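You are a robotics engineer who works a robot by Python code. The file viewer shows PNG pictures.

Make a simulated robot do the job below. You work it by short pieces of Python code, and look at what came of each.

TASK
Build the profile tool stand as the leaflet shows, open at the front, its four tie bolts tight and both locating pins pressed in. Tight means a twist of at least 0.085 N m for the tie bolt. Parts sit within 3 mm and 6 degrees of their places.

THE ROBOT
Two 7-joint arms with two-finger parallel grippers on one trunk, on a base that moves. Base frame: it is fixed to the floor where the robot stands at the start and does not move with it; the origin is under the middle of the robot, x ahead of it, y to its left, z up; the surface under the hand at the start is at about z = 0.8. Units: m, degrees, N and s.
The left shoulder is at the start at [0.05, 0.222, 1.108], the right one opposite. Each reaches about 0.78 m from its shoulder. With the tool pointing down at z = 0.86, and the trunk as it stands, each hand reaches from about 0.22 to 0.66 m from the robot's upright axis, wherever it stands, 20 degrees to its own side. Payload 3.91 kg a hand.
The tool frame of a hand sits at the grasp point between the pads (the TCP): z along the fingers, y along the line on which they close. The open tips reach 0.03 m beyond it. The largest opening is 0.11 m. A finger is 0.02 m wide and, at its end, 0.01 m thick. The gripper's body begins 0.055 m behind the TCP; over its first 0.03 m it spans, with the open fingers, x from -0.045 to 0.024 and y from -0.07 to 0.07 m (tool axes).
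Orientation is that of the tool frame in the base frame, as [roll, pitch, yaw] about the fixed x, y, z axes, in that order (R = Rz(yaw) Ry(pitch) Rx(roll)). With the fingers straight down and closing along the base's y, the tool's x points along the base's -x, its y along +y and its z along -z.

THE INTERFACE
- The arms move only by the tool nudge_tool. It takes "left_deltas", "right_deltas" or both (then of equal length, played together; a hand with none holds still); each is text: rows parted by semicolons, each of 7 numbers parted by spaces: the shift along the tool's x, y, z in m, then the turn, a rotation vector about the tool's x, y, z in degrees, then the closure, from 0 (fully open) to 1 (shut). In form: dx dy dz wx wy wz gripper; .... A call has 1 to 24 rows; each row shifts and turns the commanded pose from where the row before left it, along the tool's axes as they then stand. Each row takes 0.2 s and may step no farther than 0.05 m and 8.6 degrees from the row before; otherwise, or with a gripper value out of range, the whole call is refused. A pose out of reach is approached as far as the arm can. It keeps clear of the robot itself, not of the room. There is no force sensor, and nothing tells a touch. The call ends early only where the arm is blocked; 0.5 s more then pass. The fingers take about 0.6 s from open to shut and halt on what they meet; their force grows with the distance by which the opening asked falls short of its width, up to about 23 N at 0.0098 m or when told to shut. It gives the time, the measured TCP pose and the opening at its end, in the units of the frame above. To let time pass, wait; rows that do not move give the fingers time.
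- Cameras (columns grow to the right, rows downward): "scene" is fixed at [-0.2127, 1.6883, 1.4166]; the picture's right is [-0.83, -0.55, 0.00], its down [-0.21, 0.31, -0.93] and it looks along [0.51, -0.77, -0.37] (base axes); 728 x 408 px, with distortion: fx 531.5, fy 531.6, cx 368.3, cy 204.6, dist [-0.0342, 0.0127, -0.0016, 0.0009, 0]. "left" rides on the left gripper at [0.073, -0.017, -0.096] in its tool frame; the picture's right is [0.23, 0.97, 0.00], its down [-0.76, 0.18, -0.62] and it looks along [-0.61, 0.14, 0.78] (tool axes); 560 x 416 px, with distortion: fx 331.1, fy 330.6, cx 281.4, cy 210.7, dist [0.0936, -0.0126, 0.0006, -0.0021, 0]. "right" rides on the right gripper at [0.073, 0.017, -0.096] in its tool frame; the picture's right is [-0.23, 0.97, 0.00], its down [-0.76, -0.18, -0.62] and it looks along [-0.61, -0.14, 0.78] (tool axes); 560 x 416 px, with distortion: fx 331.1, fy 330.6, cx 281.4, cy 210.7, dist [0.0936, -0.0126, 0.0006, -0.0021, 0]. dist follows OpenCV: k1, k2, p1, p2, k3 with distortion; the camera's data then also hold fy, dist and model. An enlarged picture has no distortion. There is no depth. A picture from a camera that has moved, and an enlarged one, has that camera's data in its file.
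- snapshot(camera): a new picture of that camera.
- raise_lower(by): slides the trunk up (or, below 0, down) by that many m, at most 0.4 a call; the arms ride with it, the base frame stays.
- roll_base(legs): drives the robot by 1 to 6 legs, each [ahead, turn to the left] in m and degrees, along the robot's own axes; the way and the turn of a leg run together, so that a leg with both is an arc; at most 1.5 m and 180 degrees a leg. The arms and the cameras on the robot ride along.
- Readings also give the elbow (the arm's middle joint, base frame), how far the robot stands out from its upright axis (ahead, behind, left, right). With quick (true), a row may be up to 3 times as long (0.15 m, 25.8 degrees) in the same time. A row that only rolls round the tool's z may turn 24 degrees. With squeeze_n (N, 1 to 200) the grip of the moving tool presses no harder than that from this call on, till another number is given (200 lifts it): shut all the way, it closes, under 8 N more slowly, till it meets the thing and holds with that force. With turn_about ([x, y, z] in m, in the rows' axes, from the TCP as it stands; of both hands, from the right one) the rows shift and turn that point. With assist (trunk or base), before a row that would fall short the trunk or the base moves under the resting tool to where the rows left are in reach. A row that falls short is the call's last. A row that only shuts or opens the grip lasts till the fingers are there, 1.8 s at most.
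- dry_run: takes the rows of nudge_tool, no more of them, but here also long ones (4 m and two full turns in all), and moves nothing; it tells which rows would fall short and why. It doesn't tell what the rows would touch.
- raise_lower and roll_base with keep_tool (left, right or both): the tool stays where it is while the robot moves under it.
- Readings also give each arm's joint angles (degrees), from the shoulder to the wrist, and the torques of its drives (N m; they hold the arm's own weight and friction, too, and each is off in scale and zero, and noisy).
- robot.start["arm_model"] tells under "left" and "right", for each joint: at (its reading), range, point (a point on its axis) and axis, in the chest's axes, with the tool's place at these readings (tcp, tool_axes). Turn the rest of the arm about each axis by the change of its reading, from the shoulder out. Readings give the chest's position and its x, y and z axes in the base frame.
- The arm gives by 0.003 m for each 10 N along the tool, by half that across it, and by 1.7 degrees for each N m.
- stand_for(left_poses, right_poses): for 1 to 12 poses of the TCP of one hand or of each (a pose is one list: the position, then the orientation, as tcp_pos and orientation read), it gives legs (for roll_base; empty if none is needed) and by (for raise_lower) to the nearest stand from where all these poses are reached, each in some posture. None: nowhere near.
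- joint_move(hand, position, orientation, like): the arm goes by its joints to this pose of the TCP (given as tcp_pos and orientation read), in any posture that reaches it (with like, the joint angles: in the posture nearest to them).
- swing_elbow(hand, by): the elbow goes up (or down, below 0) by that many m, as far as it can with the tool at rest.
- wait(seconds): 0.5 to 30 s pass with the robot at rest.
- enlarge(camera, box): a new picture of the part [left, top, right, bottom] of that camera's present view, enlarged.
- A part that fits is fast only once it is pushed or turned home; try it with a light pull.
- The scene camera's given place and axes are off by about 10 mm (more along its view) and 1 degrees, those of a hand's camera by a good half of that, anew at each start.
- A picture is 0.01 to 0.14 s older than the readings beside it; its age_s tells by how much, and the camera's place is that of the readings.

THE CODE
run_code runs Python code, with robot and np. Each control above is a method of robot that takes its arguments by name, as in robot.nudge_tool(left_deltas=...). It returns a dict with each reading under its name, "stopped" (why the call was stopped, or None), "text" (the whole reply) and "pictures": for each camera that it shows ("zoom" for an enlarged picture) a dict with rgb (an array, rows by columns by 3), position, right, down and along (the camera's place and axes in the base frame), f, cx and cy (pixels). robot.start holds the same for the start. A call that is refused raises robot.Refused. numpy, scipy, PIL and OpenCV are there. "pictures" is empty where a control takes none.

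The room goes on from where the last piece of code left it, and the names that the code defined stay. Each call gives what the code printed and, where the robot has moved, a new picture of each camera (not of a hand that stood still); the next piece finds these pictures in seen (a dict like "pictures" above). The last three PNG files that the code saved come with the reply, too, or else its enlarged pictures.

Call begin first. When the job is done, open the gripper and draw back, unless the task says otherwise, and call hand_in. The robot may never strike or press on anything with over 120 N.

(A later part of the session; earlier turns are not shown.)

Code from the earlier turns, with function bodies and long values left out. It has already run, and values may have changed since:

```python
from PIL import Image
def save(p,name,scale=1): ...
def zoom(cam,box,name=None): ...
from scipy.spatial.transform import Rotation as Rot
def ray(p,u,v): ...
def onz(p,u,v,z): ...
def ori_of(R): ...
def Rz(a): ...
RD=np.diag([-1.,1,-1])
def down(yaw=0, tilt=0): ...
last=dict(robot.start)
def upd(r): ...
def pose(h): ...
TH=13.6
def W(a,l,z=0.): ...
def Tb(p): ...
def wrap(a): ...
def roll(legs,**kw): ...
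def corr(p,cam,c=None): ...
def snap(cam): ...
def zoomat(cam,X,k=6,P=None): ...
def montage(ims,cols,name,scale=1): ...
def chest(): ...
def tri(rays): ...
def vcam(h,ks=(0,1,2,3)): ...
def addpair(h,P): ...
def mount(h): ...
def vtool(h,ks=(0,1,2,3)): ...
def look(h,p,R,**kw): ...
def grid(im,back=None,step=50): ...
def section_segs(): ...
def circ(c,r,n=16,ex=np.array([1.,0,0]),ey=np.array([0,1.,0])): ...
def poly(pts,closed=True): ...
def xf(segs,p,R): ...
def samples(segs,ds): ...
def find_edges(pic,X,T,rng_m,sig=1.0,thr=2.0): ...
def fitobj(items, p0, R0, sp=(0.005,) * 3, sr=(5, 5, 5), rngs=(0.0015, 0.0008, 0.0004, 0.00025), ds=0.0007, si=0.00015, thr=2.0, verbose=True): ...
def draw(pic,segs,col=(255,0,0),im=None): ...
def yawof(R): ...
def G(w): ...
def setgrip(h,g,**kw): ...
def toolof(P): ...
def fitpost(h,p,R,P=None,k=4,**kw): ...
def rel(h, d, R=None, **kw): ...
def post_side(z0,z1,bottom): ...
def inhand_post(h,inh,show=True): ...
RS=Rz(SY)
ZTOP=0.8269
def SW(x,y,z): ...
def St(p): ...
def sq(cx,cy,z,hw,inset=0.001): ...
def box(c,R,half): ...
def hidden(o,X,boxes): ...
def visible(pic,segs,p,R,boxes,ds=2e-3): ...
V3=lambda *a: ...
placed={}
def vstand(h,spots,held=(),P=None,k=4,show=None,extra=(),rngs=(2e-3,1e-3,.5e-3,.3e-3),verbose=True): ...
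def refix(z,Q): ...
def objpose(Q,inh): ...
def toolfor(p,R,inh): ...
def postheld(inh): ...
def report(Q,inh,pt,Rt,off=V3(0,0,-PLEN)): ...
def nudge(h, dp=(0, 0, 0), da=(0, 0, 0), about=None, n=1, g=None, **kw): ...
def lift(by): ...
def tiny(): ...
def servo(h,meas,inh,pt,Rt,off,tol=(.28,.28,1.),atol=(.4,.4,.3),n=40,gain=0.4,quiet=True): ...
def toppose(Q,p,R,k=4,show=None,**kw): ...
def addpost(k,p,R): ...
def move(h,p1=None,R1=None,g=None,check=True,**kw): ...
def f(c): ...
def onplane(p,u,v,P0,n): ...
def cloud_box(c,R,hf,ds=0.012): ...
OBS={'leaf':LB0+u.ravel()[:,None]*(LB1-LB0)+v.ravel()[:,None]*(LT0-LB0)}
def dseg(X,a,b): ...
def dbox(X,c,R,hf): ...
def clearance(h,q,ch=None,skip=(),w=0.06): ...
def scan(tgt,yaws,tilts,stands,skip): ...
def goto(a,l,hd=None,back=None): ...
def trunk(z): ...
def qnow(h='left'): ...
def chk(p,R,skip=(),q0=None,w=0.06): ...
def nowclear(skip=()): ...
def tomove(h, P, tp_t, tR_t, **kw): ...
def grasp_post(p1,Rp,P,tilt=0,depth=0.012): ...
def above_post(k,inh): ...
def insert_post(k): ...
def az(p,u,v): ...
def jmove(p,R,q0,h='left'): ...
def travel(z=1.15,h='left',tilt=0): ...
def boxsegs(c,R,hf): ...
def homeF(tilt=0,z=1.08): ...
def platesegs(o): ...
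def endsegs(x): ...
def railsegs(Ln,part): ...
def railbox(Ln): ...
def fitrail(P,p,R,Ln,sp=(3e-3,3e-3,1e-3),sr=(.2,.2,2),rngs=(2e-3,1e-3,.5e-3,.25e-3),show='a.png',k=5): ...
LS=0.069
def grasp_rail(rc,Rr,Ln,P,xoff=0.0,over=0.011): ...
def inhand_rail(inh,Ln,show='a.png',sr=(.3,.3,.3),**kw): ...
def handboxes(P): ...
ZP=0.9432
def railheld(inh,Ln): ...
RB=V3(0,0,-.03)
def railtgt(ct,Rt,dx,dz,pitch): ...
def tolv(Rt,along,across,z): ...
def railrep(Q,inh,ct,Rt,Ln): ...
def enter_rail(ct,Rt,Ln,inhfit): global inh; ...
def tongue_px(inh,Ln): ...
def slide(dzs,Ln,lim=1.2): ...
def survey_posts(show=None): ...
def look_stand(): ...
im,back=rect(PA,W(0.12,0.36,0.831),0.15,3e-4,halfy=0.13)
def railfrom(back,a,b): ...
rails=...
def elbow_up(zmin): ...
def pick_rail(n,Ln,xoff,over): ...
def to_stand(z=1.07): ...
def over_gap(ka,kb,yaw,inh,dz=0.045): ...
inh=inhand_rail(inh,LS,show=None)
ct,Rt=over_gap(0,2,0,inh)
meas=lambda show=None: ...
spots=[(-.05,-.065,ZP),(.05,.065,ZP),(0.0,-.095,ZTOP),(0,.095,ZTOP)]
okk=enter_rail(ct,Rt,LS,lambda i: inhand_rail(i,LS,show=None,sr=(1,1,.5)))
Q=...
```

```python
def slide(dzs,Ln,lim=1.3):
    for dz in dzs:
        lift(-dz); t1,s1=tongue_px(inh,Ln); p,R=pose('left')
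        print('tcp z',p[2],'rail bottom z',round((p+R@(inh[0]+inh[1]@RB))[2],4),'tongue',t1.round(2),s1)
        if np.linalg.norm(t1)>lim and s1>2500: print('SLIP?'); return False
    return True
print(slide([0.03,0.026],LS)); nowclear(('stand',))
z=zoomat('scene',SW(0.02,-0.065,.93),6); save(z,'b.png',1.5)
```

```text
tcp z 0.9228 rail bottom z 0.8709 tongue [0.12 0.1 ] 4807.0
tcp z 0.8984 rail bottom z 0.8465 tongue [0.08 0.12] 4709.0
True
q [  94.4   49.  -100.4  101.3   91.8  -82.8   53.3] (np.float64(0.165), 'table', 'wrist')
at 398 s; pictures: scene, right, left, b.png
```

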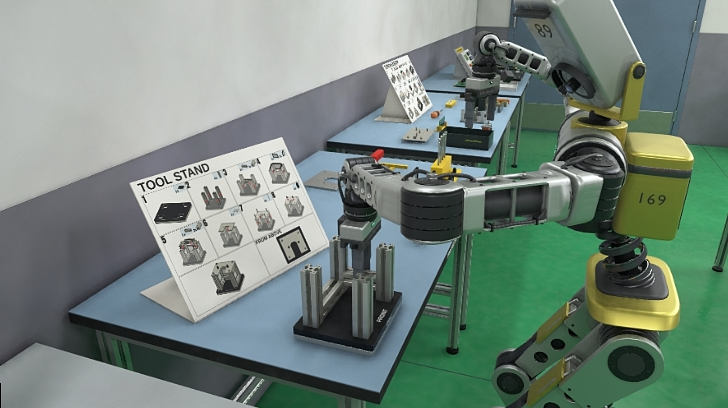

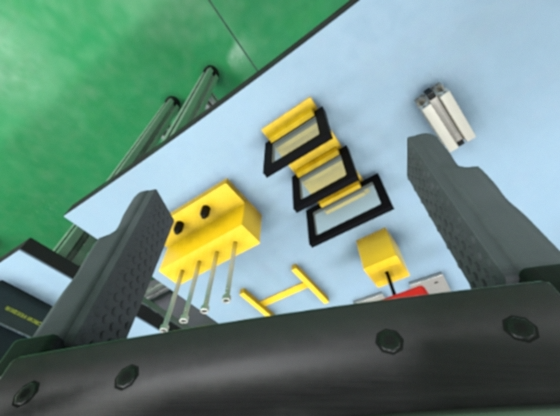

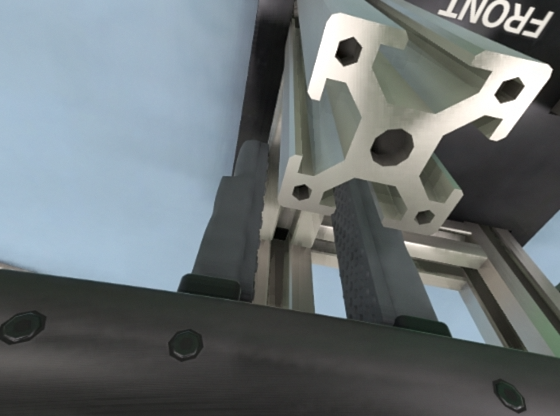

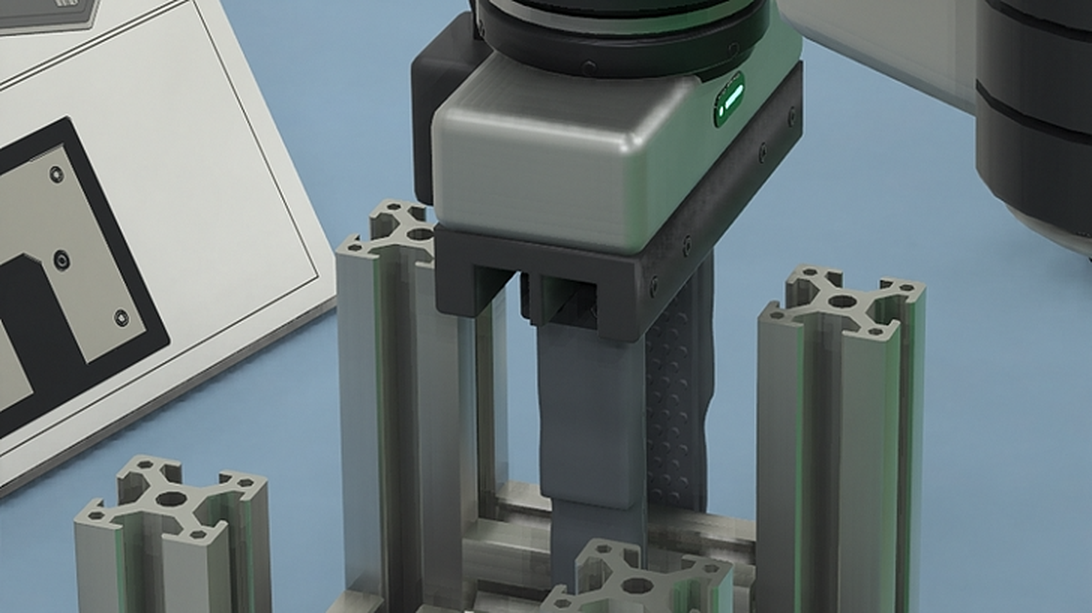

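```python
p,R=pose('left')
for y in(.012,.018):
    X=onplane(z,424/1.5,206/1.5,p+R@[0,y,0],R[:,1]); print(R.T@(X-p),X[2])
X=onplane(z,437/1.5,317/1.5,p+R@[0,.06,0],R[:,1]); print(R.T@(X-p),X[2])
print(slide([0.0115],LS))
z=zoomat('scene',SW(0.02,-0.065,.93),6); save(z,'b.png',1.5)
```

```text
[-0.0443  0.012  -0.0584] 0.9563562753069546
[-0.0418  0.018  -0.0615] 0.9594843722181837
[-0.0217  0.06   -0.0575] 0.9557140937366362
tcp z 0.8866 rail bottom z 0.8347 tongue [2.03 2.89] 324.0
True
at 399 s; pictures: scene, right, left, b.png
```

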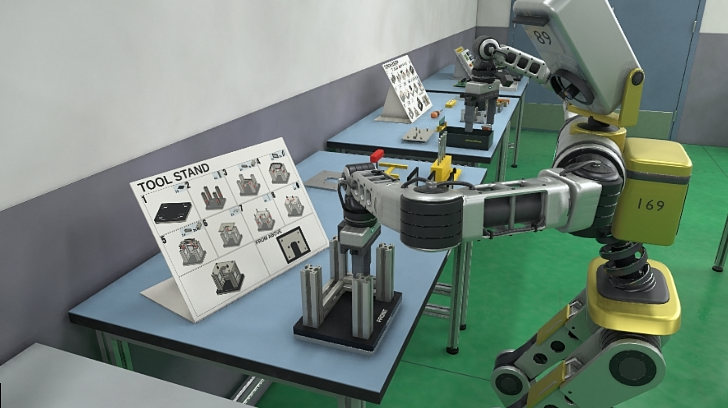

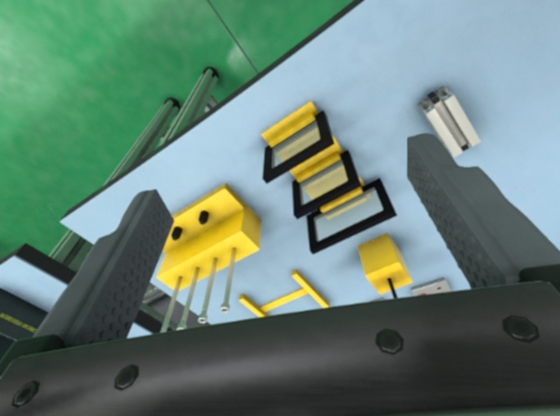

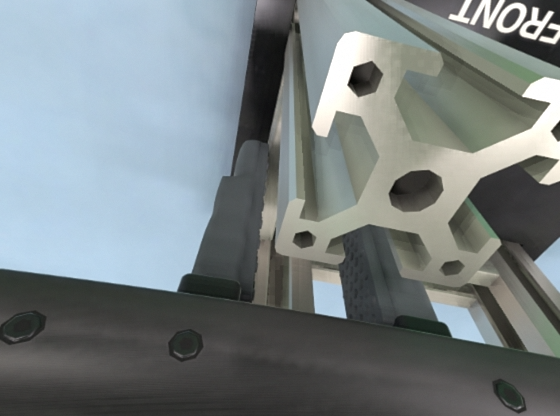

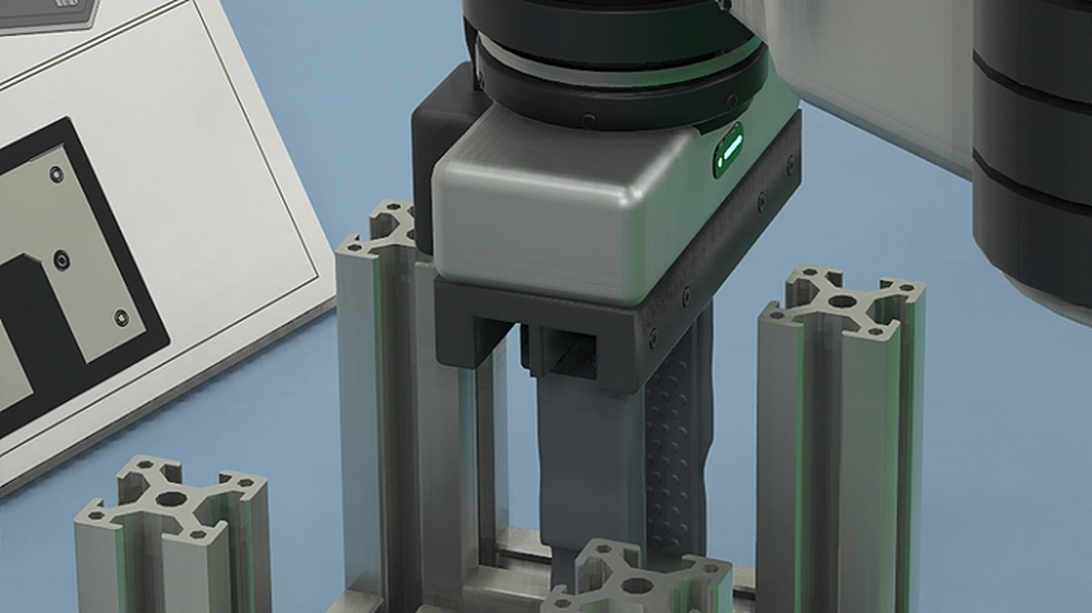

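```python
setgrip('left',G(0.033)); setgrip('left',G(0.044)); lift(0.06); trunk(1.21)
rel('left',[0,0,.03]); placed['rail_right']=dict(boxes=[box(V3(0,-.065,.842),np.eye(3),[.035,.016,.016])])
Q=look_stand()
save(zoomat('scene',SW(0.0,-0.02,.87),5),'b.png')
```

```text
width 0.0329
width 0.0442
left at [0.3274 0.8871 1.0265] err mm [-0.3  1.1  1.1] deg [-0.07 -0.12 -0.1 ] w 0.0442
fit: n 148 / 148 med|e| mm 0.028 in0.1: 0.99 moved [ 0.24  0.39 -0.6 ] [-0.03  0.02 -0.08]
top [-50.02 -65.24 943.5 ] [ 0.04 -0.05 -0.09]
top [-50.35  65.17 943.31] [-0.03 -0.05  0.01]
top [ 49.99 -64.98 943.24] [ 0.02 -0.14  0.18]
top [ 50.1   64.75 943.33] [-0.03 -0.14 -0.  ]
[[-49.9747 -50.3364  50.0074  50.1758]
 [-65.3065  65.2062 -64.9889  64.7923]]
at 404 s; pictures: scene, right, left, b.png
```

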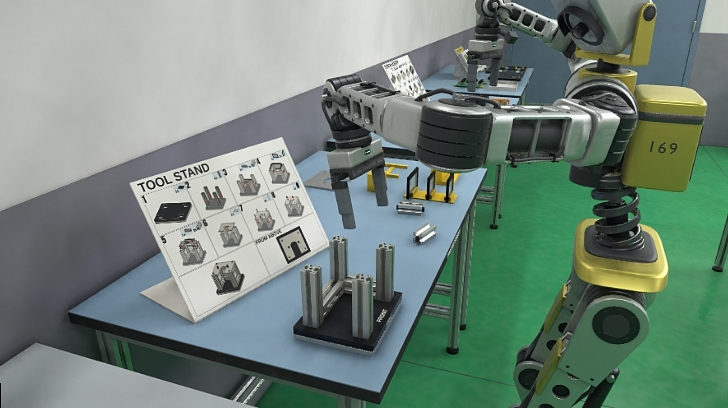

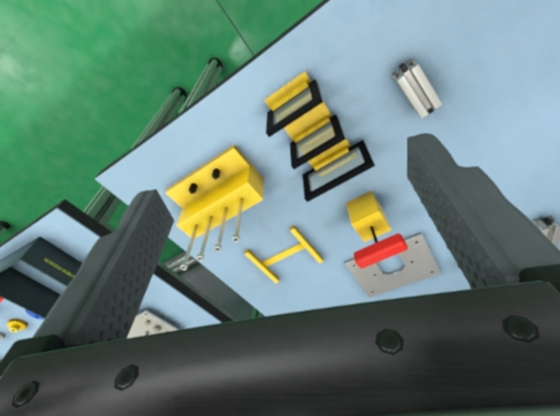

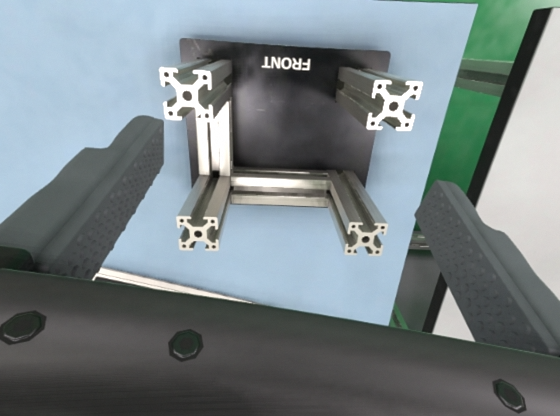

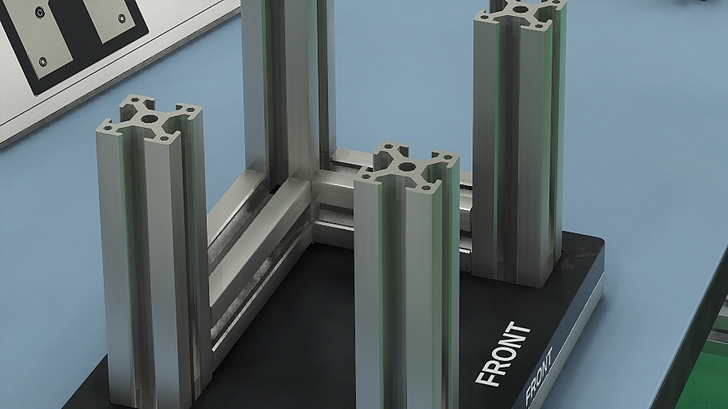

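```python
move('left',W(.08,.80,1.08),down(TH-5),verbose=False); roll([[0,-55]])
inh=pick_rail('r4',LS,0.0,0.007)
to_stand(); inh=inhand_rail(inh,LS,show=None)
ct,Rt=over_gap(1,3,0,inh)
spots=[(-.05,.065,ZP),(.05,-.065,ZP),(0.0,-.095,ZTOP),(0,.095,ZTOP),(-.065,0,ZTOP)]
Q=meas('a.png'); report(Q,inh,SW(ct[0],ct[1],ZP+0.045),Rt,RB)
```

```text
base [-0.3424  0.5735] hd -56.2 reading [-0.0632, 0.5731, -42.6]
left at [0.3657 0.5527 0.8919] err mm [0.2 0.1 0.9] deg [-0.39  0.32 -0.02] w 0.0601
q [  78.8   68.8 -106.4  122.8   71.3  -69.7    7.8] (np.float64(0.16), 'table', 'wrist')
fit: n 381 / 388 med|e| mm 0.024 in0.1: 0.90 moved [ 0.48  0.13 -0.72] [-0.09 -0.01 -0.15]
[0.0665 0.4368 0.8303] -106.23378508345826
left at [0.3648 0.5374 0.8548] err mm [ 0.1 -0.7  1.5] deg [ 0.04 -0.26  0.16] w 0.0483
q [  74.7   63.2 -107.2  117.5   68.   -66.6   10. ] (np.float64(0.121), 'table', 'wrist')
fit: n 357 / 376 med|e| mm 0.023 in0.1: 0.92 moved [ 0.75  0.68 -0.34] [-0.08  0.08 -0.04]
to go [ 0.7 -1.4 -0.4]
fit: n 358 / 377 med|e| mm 0.021 in0.1: 0.93 moved [-0.94 -0.58  0.74] [0.13 0.05 0.03]
to go [ 0.6  0.3 -0. ]
width 0.0353
width 0.0291
fit: n 346 / 363 med|e| mm 0.020 in0.1: 0.93 moved [-0.51 -0.13  0.19] [0.11 0.02 0.25]
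left at [0.3646 0.5389 0.893 ] err mm [-0.5  1.5 -0.1] deg [0. 0. 0.] w 0.029
fit: n 348 / 361 med|e| mm 0.022 in0.1: 0.93 moved [0.01 0.02 0.03] [ 0.04  0.04 -0.01]
in tool [ 0.37 -0.19 22.77] rot [ 0.31  0.12 -0.2 ]
base [-0.3413  0.572 ] hd 0.2 reading [-0.0656, 0.573, 13.8]
fit: n 351 / 361 med|e| mm 0.019 in0.1: 0.95 moved [0.   0.   0.01] [-0.01  0.01 -0.01]
in tool [ 0.37 -0.19 22.75] rot [ 0.32  0.13 -0.2 ]
gap 70.51300272896496 yaw -0.23592916165948385
left at [0.2974 1.0128 1.0116] err mm [-1.3 -0.2  0.6] deg [0.29 0.   0.09] w 0.029
q [ 92.6  63.4 -94.9  96.4  90.2 -87.5  32.9] (np.float64(0.278), 'table', 'wrist')
fit: n 295 / 303 med|e| mm 0.037 in0.1: 0.82 moved [-0.14 -0.32 -0.98] [0.02 0.01 0.06]
err mm [ 0.07 -0.58  1.2 ] deg [ 0.35 -0.09  0.08]
at 424 s; pictures: scene, right, left, b.png, a.png
```

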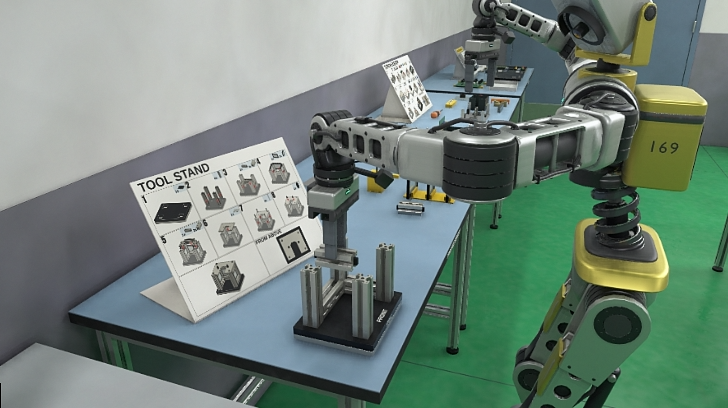

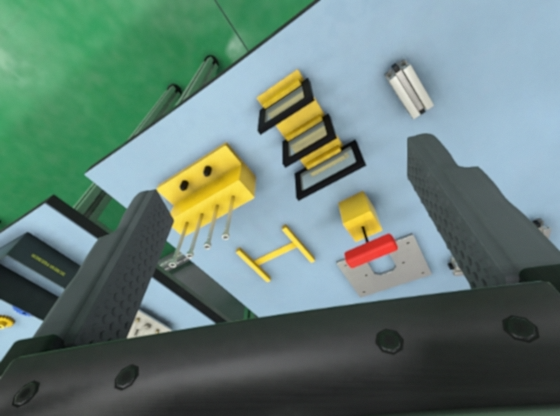

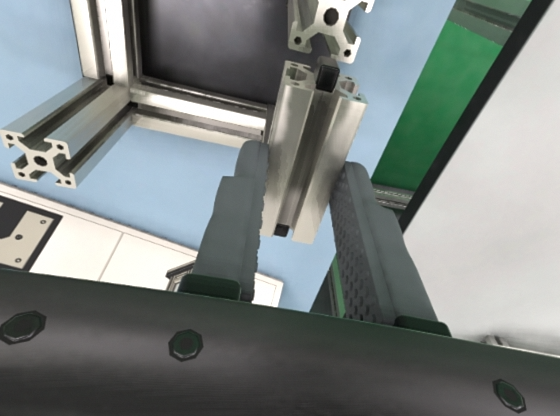

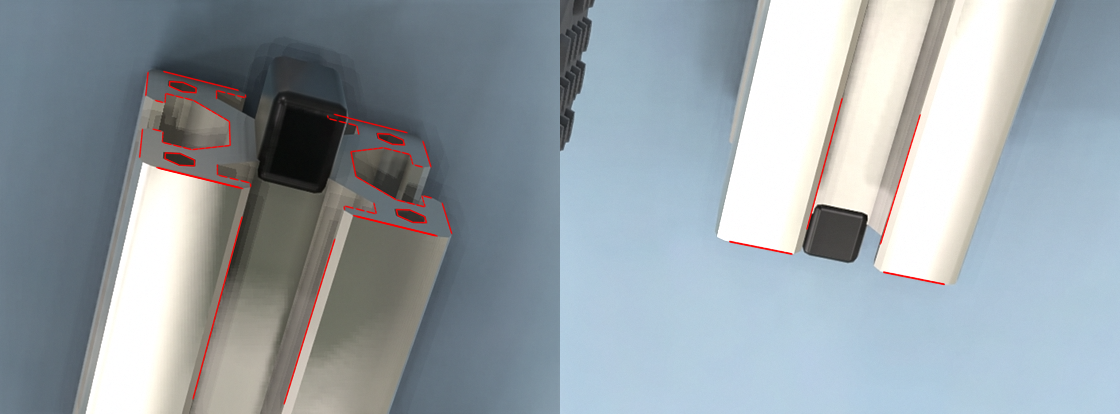

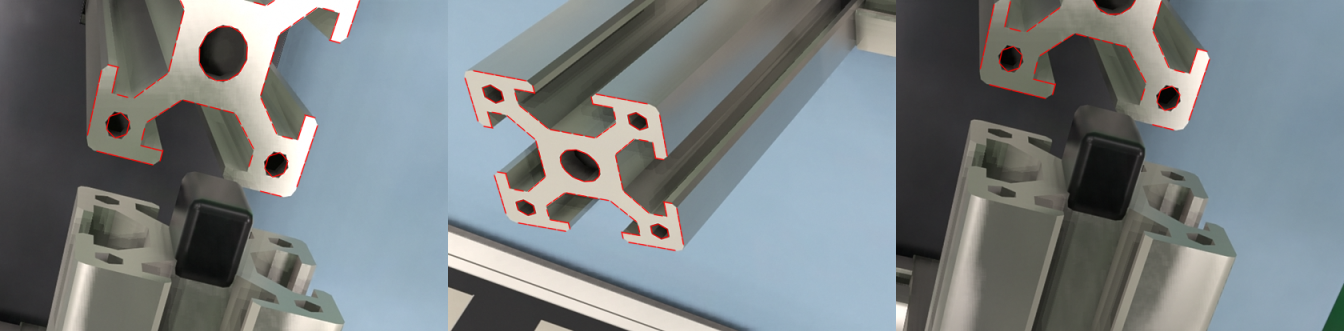

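```python
spots=[(-.05,.065,ZP),(.05,-.065,ZP)]
okk=enter_rail(ct,Rt,LS,lambda i: inhand_rail(i,LS,show=None,sr=(1,1,.5))); print(okk)
if okk:
    Q=meas(); zt=toolof(Q)[0][2]; print(zt)
    okk=slide([0.007,0.03,0.03,zt-0.067-0.897,0.010],LS); print(okk)
save(zoomat('scene',SW(0,0.065,.89),5),'b.png')
```

```text
left at [0.3008 1.0125 1.0042] err mm [ 1.  -1.8 -0.1] deg [-0.26  0.1   0.1 ] w 0.029
servo ok 1 [-0.14 -0.55  1.07] [-0.3   0.07  0.09]
fit: n 346 / 361 med|e| mm 0.022 in0.1: 0.95 moved [ 0.02 -0.01 -0.02] [ 0.01 -0.02 -0.  ]
in tool [ 0.35 -0.21 22.77] rot [ 0.31  0.11 -0.2 ]
 near/far bottom (along,across,z): [array([-35.25,  -0.51,   1.98]), array([33.62, -0.44, -2.34])]
servo ok 3 [0.36 0.15 0.25] [-0.27  0.09  0.08]
fit: n 343 / 361 med|e| mm 0.019 in0.1: 0.95 moved [-0.01 -0.01  0.05] [-0.03 -0.   -0.01]
in tool [ 0.36 -0.22 22.72] rot [ 0.34  0.12 -0.18]
 near/far bottom (along,across,z): [array([-33.  ,  -0.66,  -1.58]), array([35.85, -0.63, -6.09])]
servo ok 9 [-0.45  0.1  -0.41] [ 0.17 -0.29  0.01]
fit: n 334 / 361 med|e| mm 0.024 in0.1: 0.90 moved [ 0.05  0.04 -0.11] [ 0.05 -0.08  0.  ]
in tool [ 0.3  -0.19 22.83] rot [ 0.32  0.03 -0.19]
 near/far bottom (along,across,z): [array([-34.85,   0.11,  -5.56]), array([34.15,  0.13, -5.1 ])]
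True
0.9907059095499139
tcp z 0.9851 rail bottom z 0.9323 tongue [-2.04  1.7 ] 602.0
tcp z 0.9543 rail bottom z 0.9015 tongue [0.31 0.13] 4574.0
tcp z 0.9253 rail bottom z 0.8725 tongue [0.08 0.11] 4776.0
tcp z 0.8974 rail bottom z 0.8446 tongue [0.08 0.12] 4751.0
tcp z 0.8885 rail bottom z 0.8357 tongue [0.33 1.63] 2314.0
True
at 437 s; pictures: scene, right, left, b.png
```

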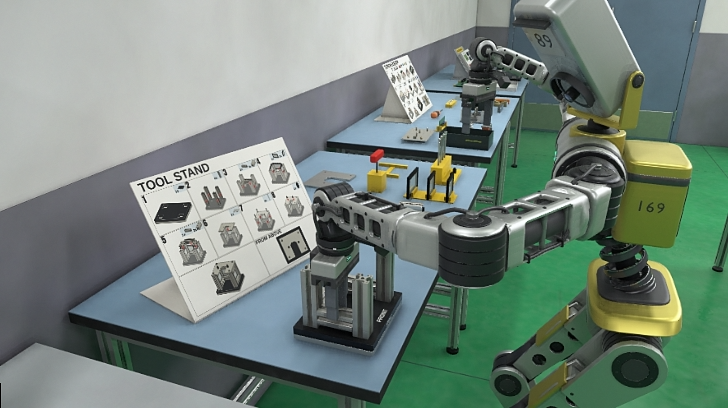

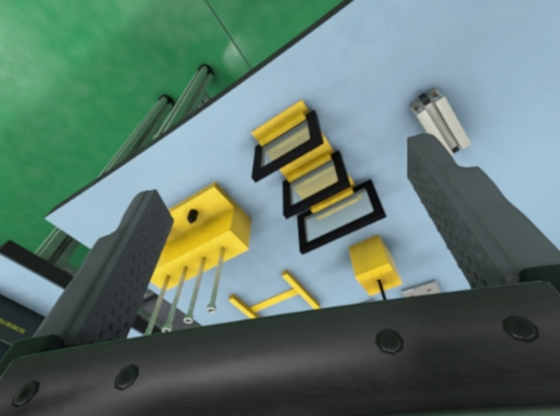

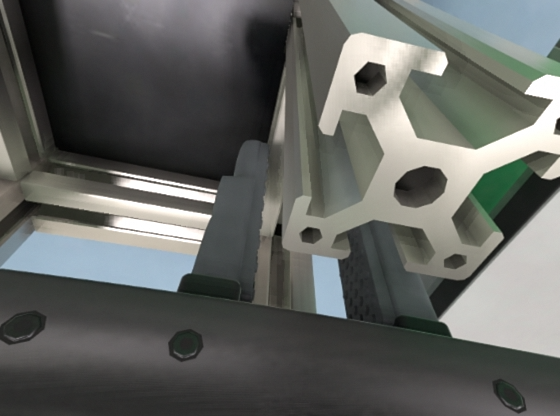

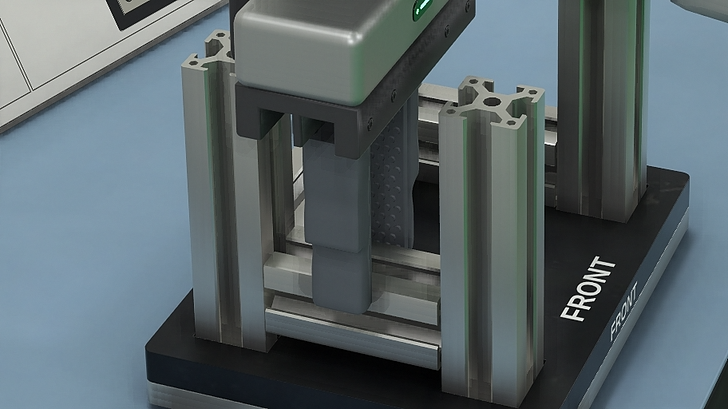

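```python
lift(-0.0012); setgrip('left',G(0.033)); setgrip('left',G(0.044)); lift(0.06); trunk(1.21)
rel('left',[0,0,.03]); placed['rail_left']=dict(boxes=[box(V3(0,.065,.842),np.eye(3),[.035,.016,.016])])
Q=look_stand()
save(zoomat('scene',SW(0.0,0.02,.87),5),'b.png')
travel(1.10); goto(-0.30,0.34,-62)
PA=look('left',W(.12,.17,1.02),down(TH-77,-5)); nowclear()
z=corr(zoom('left',[130,0,430,223]),'left'); Image.fromarray(grid(z['rgb'])).resize((1120,832)).save('a.png')
```

```text
width 0.0332
width 0.044
left at [0.2966 1.0128 1.0337] err mm [-2.   0.3  0.3] deg [-0.07 -0.12 -0.  ] w 0.044
fit: n 150 / 151 med|e| mm 0.022 in0.1: 0.99 moved [ 0.39 -0.42 -0.2 ] [0.   0.01 0.05]
top [-49.89 -65.06 943.75] [ 0.   -0.03 -0.04]
top [-50.35  65.32 943.38] [-0.03 -0.05  0.05]
top [ 50.13 -64.73 943.42] [-0.01 -0.12  0.24]
top [ 50.05  65.02 943.24] [-0.07 -0.12  0.03]
[[-49.8051 -50.3247  50.2595  50.0709]
 [-65.1909  65.3825 -64.7774  65.032 ]]
base [-0.3424  0.5729] hd -79.8 reading [-0.065, 0.5738, -66.2]
base [-0.2998  0.3386] hd -79.9 reading [0.0346, 0.3568, -66.3]
base [-0.3002  0.3389] hd -61.9 reading [0.0334, 0.3558, -48.3]
left at [0.4798 0.2913 1.0197] err mm [-0.2  0.3 -0.3] deg [ 0.09  0.04 -0.1 ] w 0.1101
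q [ 92.8  71.3 -93.7 122.   93.3 -92.8  35.7] (np.float64(0.091), 'key', 'fing')
at 453 s; pictures: scene, right, left, b.png, a.png
```

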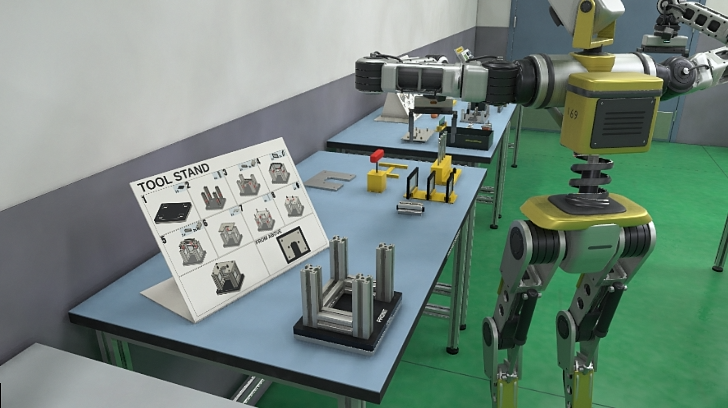

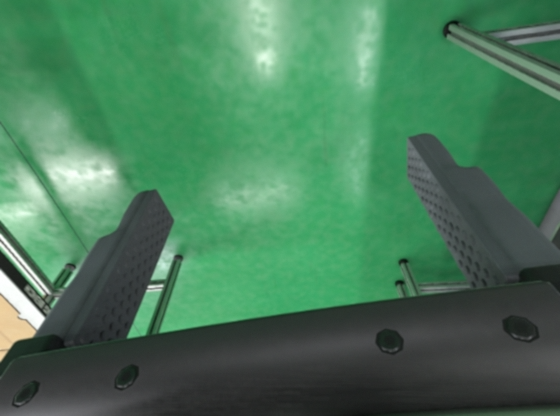

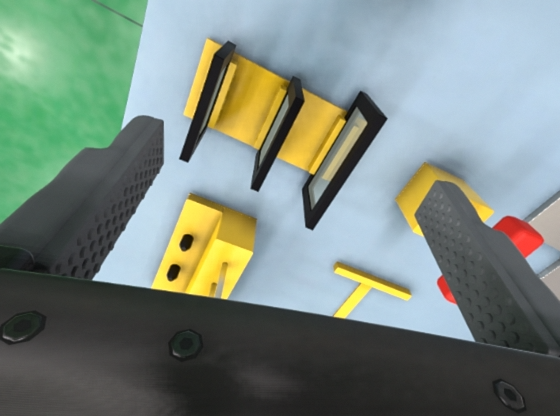

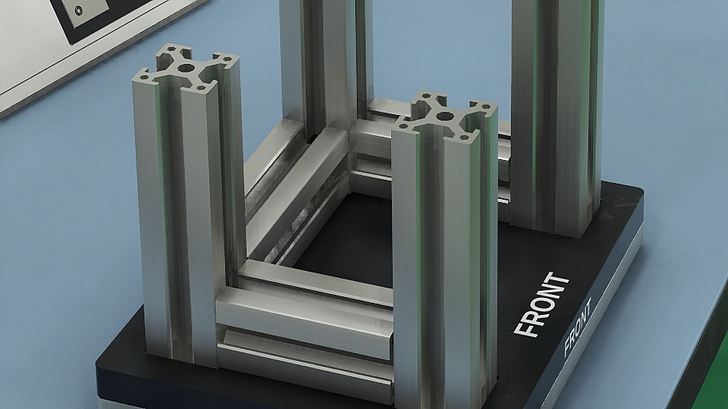

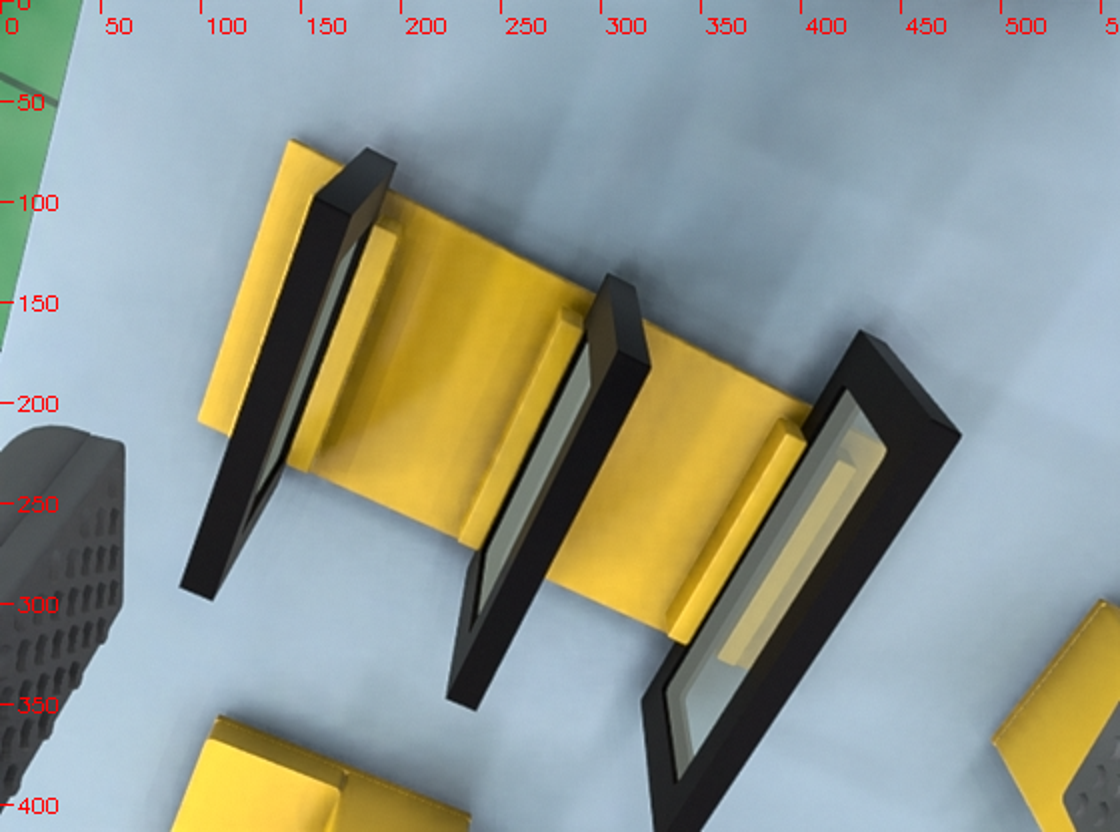

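```python
zA=z
PB=look('left',W(.07,.13,0.985),down(TH-13,0)); nowclear()
zB=corr(zoom('left',[130,20,430,243]),'left'); Image.fromarray(grid(zB['rgb'])).resize((1120,832)).save('a.png')
```

```text
left at [0.4409 0.2401 0.9853] err mm [ 0.1 -0.3  0.3] deg [-0.3 -0.3 -0. ] w 0.1101
q [ 87.   61.6 -95.5 124.   84.  -83.9 111.8] (np.float64(0.041), 'bolts', 'fing')
at 456 s; pictures: scene, left, a.png
```

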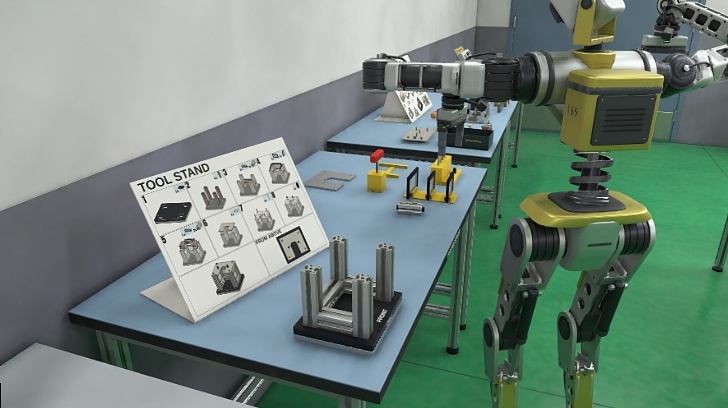

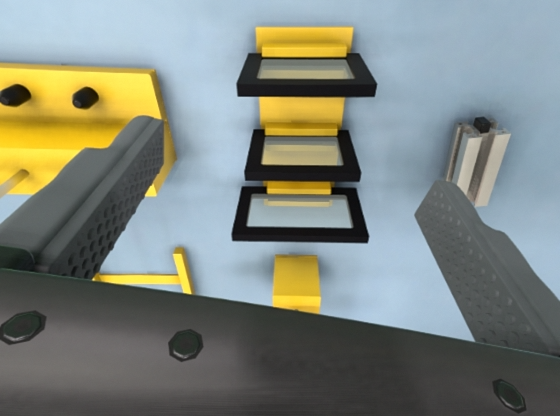

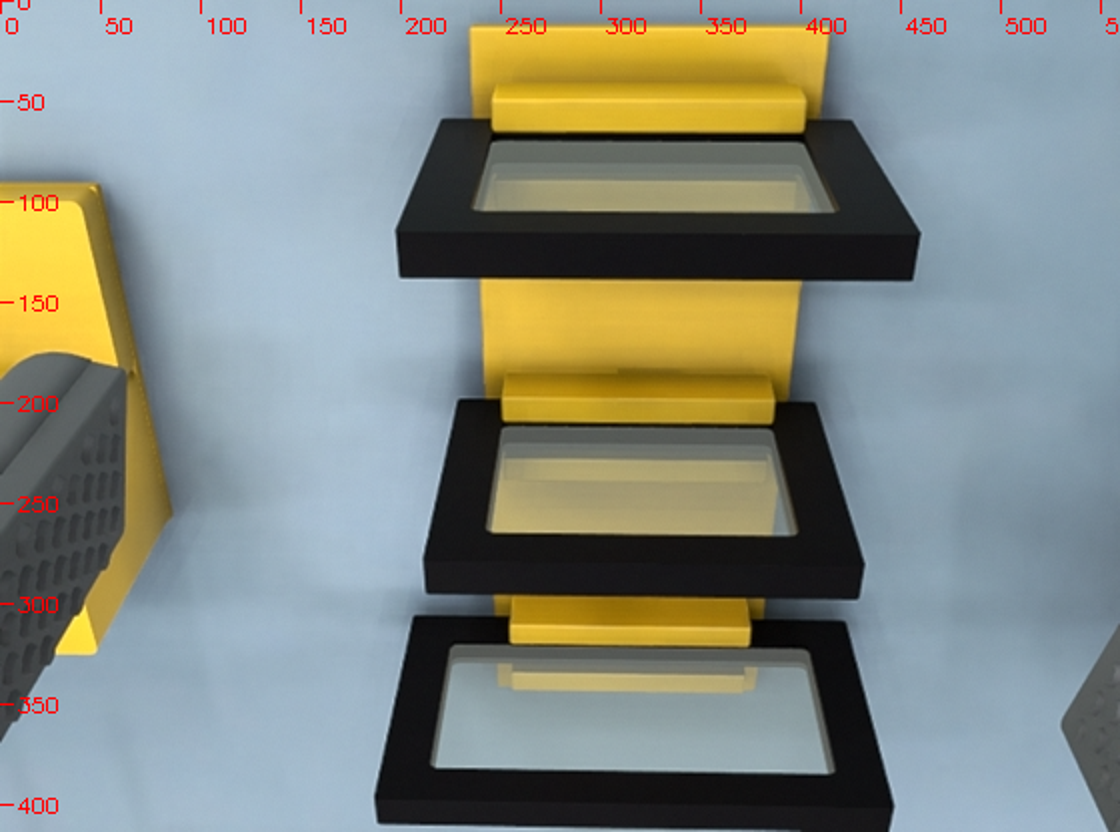

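```python
def T2(a,b): X,e=tri([ray(zA,a[0]/2-.25,a[1]/2-.25),ray(zB,b[0]/2-.25,b[1]/2-.25)]); print((Tb(X)*1000).round(1),e.round(2)); return X
print('panel1'); c1=[T2(a,b) for a,b in[((315,196),(920,233)),((350,213),(914,280)),((180,586),(397,232)),((213,600),(400,277)),((367,148),(853,120))]]
print('panel2'); c2=[T2(a,b) for a,b in[((617,351),(864,564)),((651,367),(859,598)),((447,697),(424,560)),((476,710),(426,592)),((608,273),(816,402))]]
print('panel3'); c3=[T2(a,b) for a,b in[((930,421),(894,806)),((861,331),(846,622)),((641,702),(413,617))]]
for u in [(375,794),(894,806)]: print(Tb(onz(zB,u[0]/2,u[1]/2,c3[0][2])))
```

```text
panel1
[ 61.3 174.5 875.3] [0.08 0.08]
[ 68.1 174.7 876.6] [0.17 0.17]
[ 61.4  92.4 876.5] [0.09 0.09]
[ 68.6  92.3 876.4] [0.07 0.07]
[ 61.1 174.5 806.3] [0.28 0.28]
panel2
[121.1 174.4 876.7] [0.04 0.04]
[128.2 174.5 877.1] [0.12 0.12]
[121.5  92.5 876.8] [0.04 0.04]
[128.5  92.5 877.1] [0.05 0.05]
[121.2 174.5 806.7] [0.2 0.2]
panel3
[180.5 189.2 878. ] [0.09 0.09]
[181.  189.4 808. ] [0.18 0.18]
[181.   77.6 808.8] [0.27 0.27]
[0.1798 0.0782 0.878 ]
[0.1806 0.1894 0.878 ]
at 456 s; pictures: none, as the robot has not moved
```

```python
PT=0.0035; PH=0.070
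def panelsegs(Ln,oc):
    x=Ln/2; sy=-1 if oc[1]<0 else 1; i=0.0008
    S_=[(V3(-x+i,-sy*PT,0),V3(x-i,-sy*PT,0)),(V3(-x,-sy*PT,-i),V3(-x,-sy*PT,-PH+i))]
    S_+=[(V3(-x,-PT+i,-PH),V3(-x,PT-i,-PH))]*4+[(V3(x,-PT+i,0),V3(x,PT-i,0))]*4+[(V3(-x,-PT+i,0),V3(-x,PT-i,0))]*2
    if abs(oc[1])>0.008: S_+=[(V3(-x+i,sy*PT,-PH),V3(x-i,sy*PT,-PH)),(V3(x,sy*PT,-i),V3(x,sy*PT,-PH+i)),(V3(-x+.012,sy*PT,-.010),V3(x-.012,sy*PT,-.010))]
    return S_
def fitpanel(P,p,R,Ln,sp=(3e-3,3e-3,1e-3),sr=(.5,.5,1),rngs=(2e-3,1e-3,.5e-3,.25e-3),show='a.png',occ=(),thr=1.5):
    h=P['cam']; items=[]; B=handboxes(P)+list(occ); oc=R.T@(P['position']-p)
    for c_,k in((V3(-Ln/2+.005,0,-.025),4),(V3(0,0,-.03),3),(V3(Ln/2-.01,0,-.02),4)):
        z=zoomat(h,p+R@c_,k,P)
        if 'fix' in P: z=refix(z,P)
        sg=visible(z,panelsegs(Ln,oc),p,R,B,1e-3)
        if len(sg)>3: items.append((z,sg))
    p,R=fitobj(items,p,R,sp=sp,sr=sr,rngs=rngs,ds=1e-3,thr=thr)
    if show: montage([draw(z,xf(sg,p,R)) for z,sg in items],3,show)
    return p,R
panels=dict(s1=(W(.065,.1335,.877),.082),s2=(W(.125,.1335,.877),.082),l=(W(.1845,.1335,.877),.112))
OBS.pop('panels'); Rq=Rz(TH-90)
pc,LP=panels['l']
move('left',W(.12,.17,1.0),Rq@RD,g=G(0.03),verbose=False)
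P=look('left',pc-Rq[:,0]*0.018+[0,0,0.05],Rq@RD); nowclear()
rack=[box(pc*[1,1,0]+[0,0,.81],Rq,[.031,.012,.011])]
pc,Rq=fitpanel(P,pc,Rq,LP,occ=rack); print(Tb(pc),yawof(Rq)-TH,ori_of(Rq))
```

```text
left at [0.547  0.2905 0.9268] err mm [-0.1  2.3 -0.2] deg [ 0.05 -0.19  0.3 ] w 0.03
q [ 77.8  71.7 -93.9 108.7  81.  -76.6  10.5] (np.float64(0.037), 'key', 'body')
fit: n 366 / 378 med|e| mm 0.033 in0.1: 0.96 moved [-1.05  2.85  5.37] [-0.32 -0.26  0.12]
[0.1841 0.1365 0.8824] -89.88419322984183 [  0.1777  -0.3704 -76.2842]
at 460 s; pictures: scene, left, a.png
```

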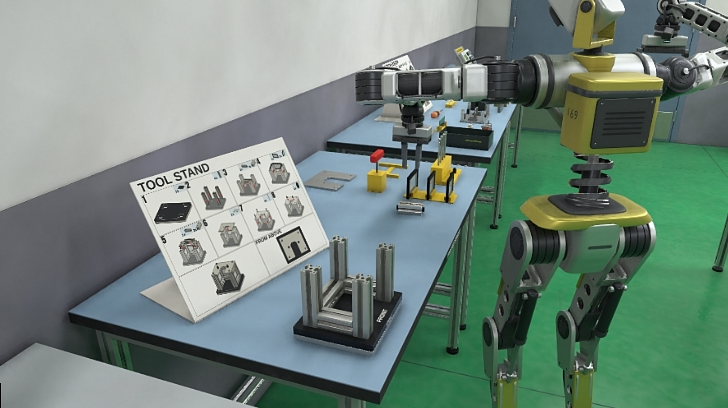

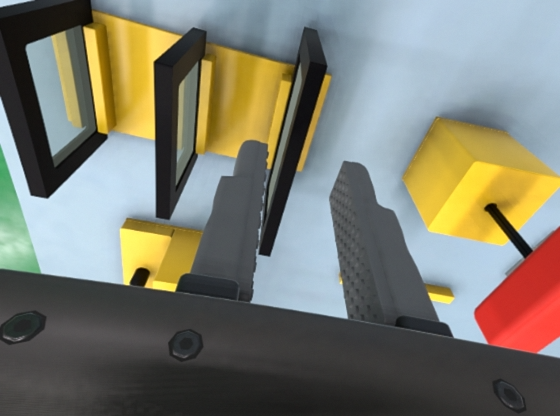

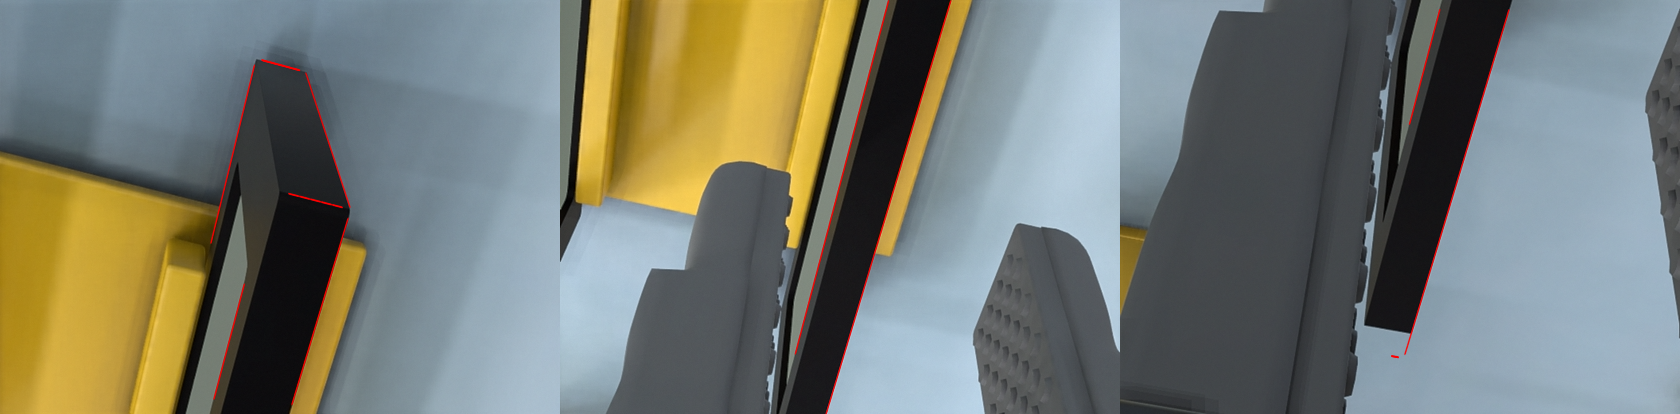

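```python
def handboxes(P):
    tp,tR=toolof(P); w=last[P['cam']+'_width']/2
    B=[box(tp+tR@[0,s_*(w+.0058),0.011],tR,[.0108,.006,.0205]) for s_ in(-1,1)]
    B+=[box(tp+tR@[0,s_*(w+.010),-0.025],tR,[.0115,.0102,.033]) for s_ in(-1,1)]
    return B+[box(tp+tR@[-.0105,0,-.072],tR,[.034,.12,.0165])]
def panelsegs(Ln,oc):
    x=Ln/2; sy=-1 if oc[1]<0 else 1; i=0.0008
    S_=[(V3(-x+i,-sy*PT,0),V3(x-i,-sy*PT,0)),(V3(-x,-sy*PT,-i),V3(-x,-sy*PT,-PH+i))]
    S_+=[(V3(-x,-PT+i,-PH),V3(-x,PT-i,-PH))]*6+[(V3(x,-PT+i,0),V3(x,PT-i,0))]*8+[(V3(-x,-PT+i,0),V3(-x,PT-i,0))]*4
    if abs(oc[1])>0.008: S_+=[(V3(-x+i,sy*PT,-PH),V3(x-i,sy*PT,-PH)),(V3(x,sy*PT,-i),V3(x,sy*PT,-PH+i))]
    return S_
pc,LP=panels['l']; Rq=Rz(TH-90)
pc,Rq=fitpanel(P,pc,Rq,LP,occ=rack,sp=(1.5e-3,1.5e-3,.5e-3),sr=(.3,.3,.3)); print(Tb(pc),yawof(Rq)-TH,ori_of(Rq))
```

```text
fit: n 324 / 329 med|e| mm 0.012 in0.1: 0.95 moved [ 0.3   1.79 -0.82] [-0.01 -0.01  0.19]
[0.1852 0.1352 0.8762] -89.81236474554227 [  0.0074  -0.0158 -76.2124]
at 460 s; pictures: a.png
```

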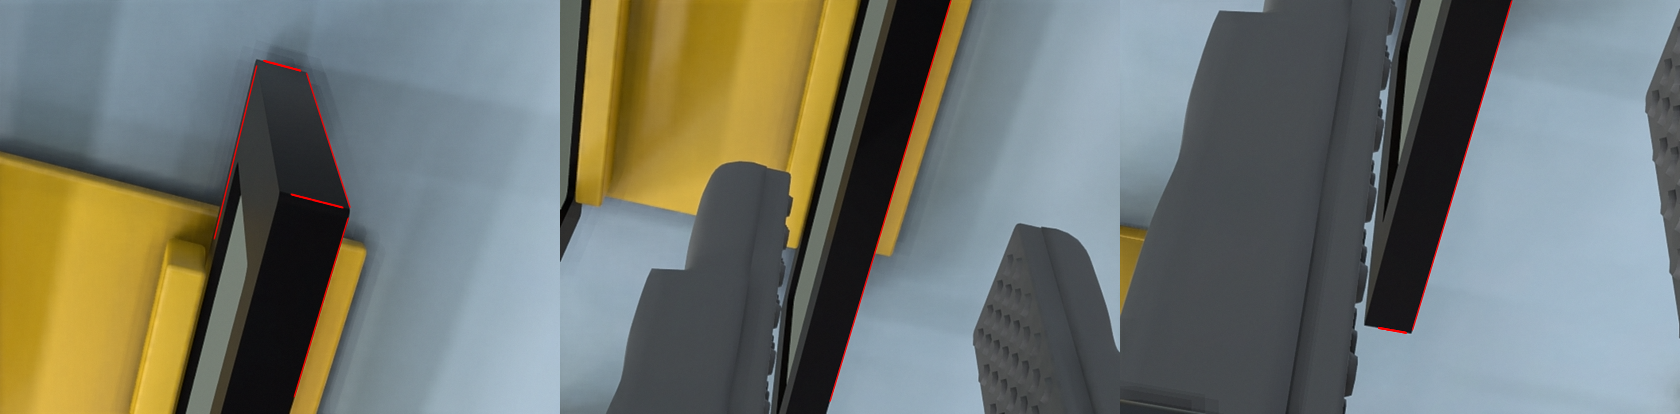

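```python
def grasp_panel(pc,Rq,Ln,P,xoff,over=0.014):
    h='left'; tRt=Rz(yawof(Rq))@RD
    tgt=lambda pc: pc-Rq[:,0]*xoff+[0,0,.030-over]
    rack=[box(pc*[1,1,0]+[0,0,.81],Rq,[.031,.012,.011])]
    tomove(h,P,tgt(pc),tRt,g=G(0.026),step=0.015); nowclear()
    for i in range(5):
        P=snap(h); pc,Rq=fitpanel(P,pc,Rq,Ln,show=None,occ=rack,sp=(1e-3,1e-3,.4e-3),sr=(.15,.15,.15)); tp,tR=toolof(P); e=tR.T@(tgt(pc)-tp)*1000; print('to go',e.round(1))
        if abs(e[1])<0.6 and abs(e[0])<2 and abs(e[2])<2.0: break
        nudge(h,tR@e/1000*0.6)
    setgrip(h,G(0.012)); setgrip(h,1.0)
    inh=(tR.T@(pc-tp)*[1,0,1]+[0,-.0003,0],tR.T@Rq); lift(0.01); rel(h,[0,0,0.08],step=0.015); return inh
def inhand_panel(inh,Ln,show='a.png',occ=(),sr=(.5,.5,.5)):
    P=snap('left'); addpair('left',P); p,R=objpose(P,inh); p,R=fitpanel(P,p,R,Ln,sp=(1e-3,1e-3,.3e-3),sr=sr,rngs=(1.2e-3,.6e-3,.25e-3),show=show,occ=occ); tp,tR=toolof(P)
    o=(tR.T@(p-tp),tR.T@R); print('in tool',(o[0]*1000).round(2),'bottom',((o[0]+o[1]@[0,0,-PH])*1000).round(2),'rot',np.degrees(Rot.from_matrix(o[1]@RD).as_rotvec()).round(2)); return o
inh=grasp_panel(pc,Rq,LP,P,0.012); trunk(1.21); inh=inhand_panel(inh,LP)
```

```text
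left at [0.5454 0.2824 0.8929] err mm [-1.2 -1.2 -0.1] deg [ 0.02 -0.24 -0.39] w 0.0258
q [ 74.   68.5 -95.1 105.5  78.4 -72.5  10.9] (np.float64(0.024), 'key', 'body')
fit: n 323 / 325 med|e| mm 0.010 in0.1: 0.89 moved [-0.56  0.02 -0.54] [-0.18  0.34 -0.05]
to go [0.8 1.  0.7]
fit: n 311 / 312 med|e| mm 0.009 in0.1: 0.89 moved [-0.58  0.21  0.88] [ 0.01  0.07 -0.08]
to go [ 0.1 -0.   0.7]
width 0.0117
width 0.0064
left at [0.5487 0.2832 0.9834] err mm [ 0.8 -0.8  1.7] deg [-0.07 -0.12  0.  ] w 0.0064
fit: n 221 / 222 med|e| mm 0.013 in0.1: 0.85 moved [ 0.31 -0.12  0.05] [ 0.01 -0.01 -0.37]
in tool [-12.11  -0.03  16.62] bottom [-12.24  -0.7   86.62] rot [ 0.55 -0.11  0.01]
at 465 s; pictures: scene, left, a.png
```

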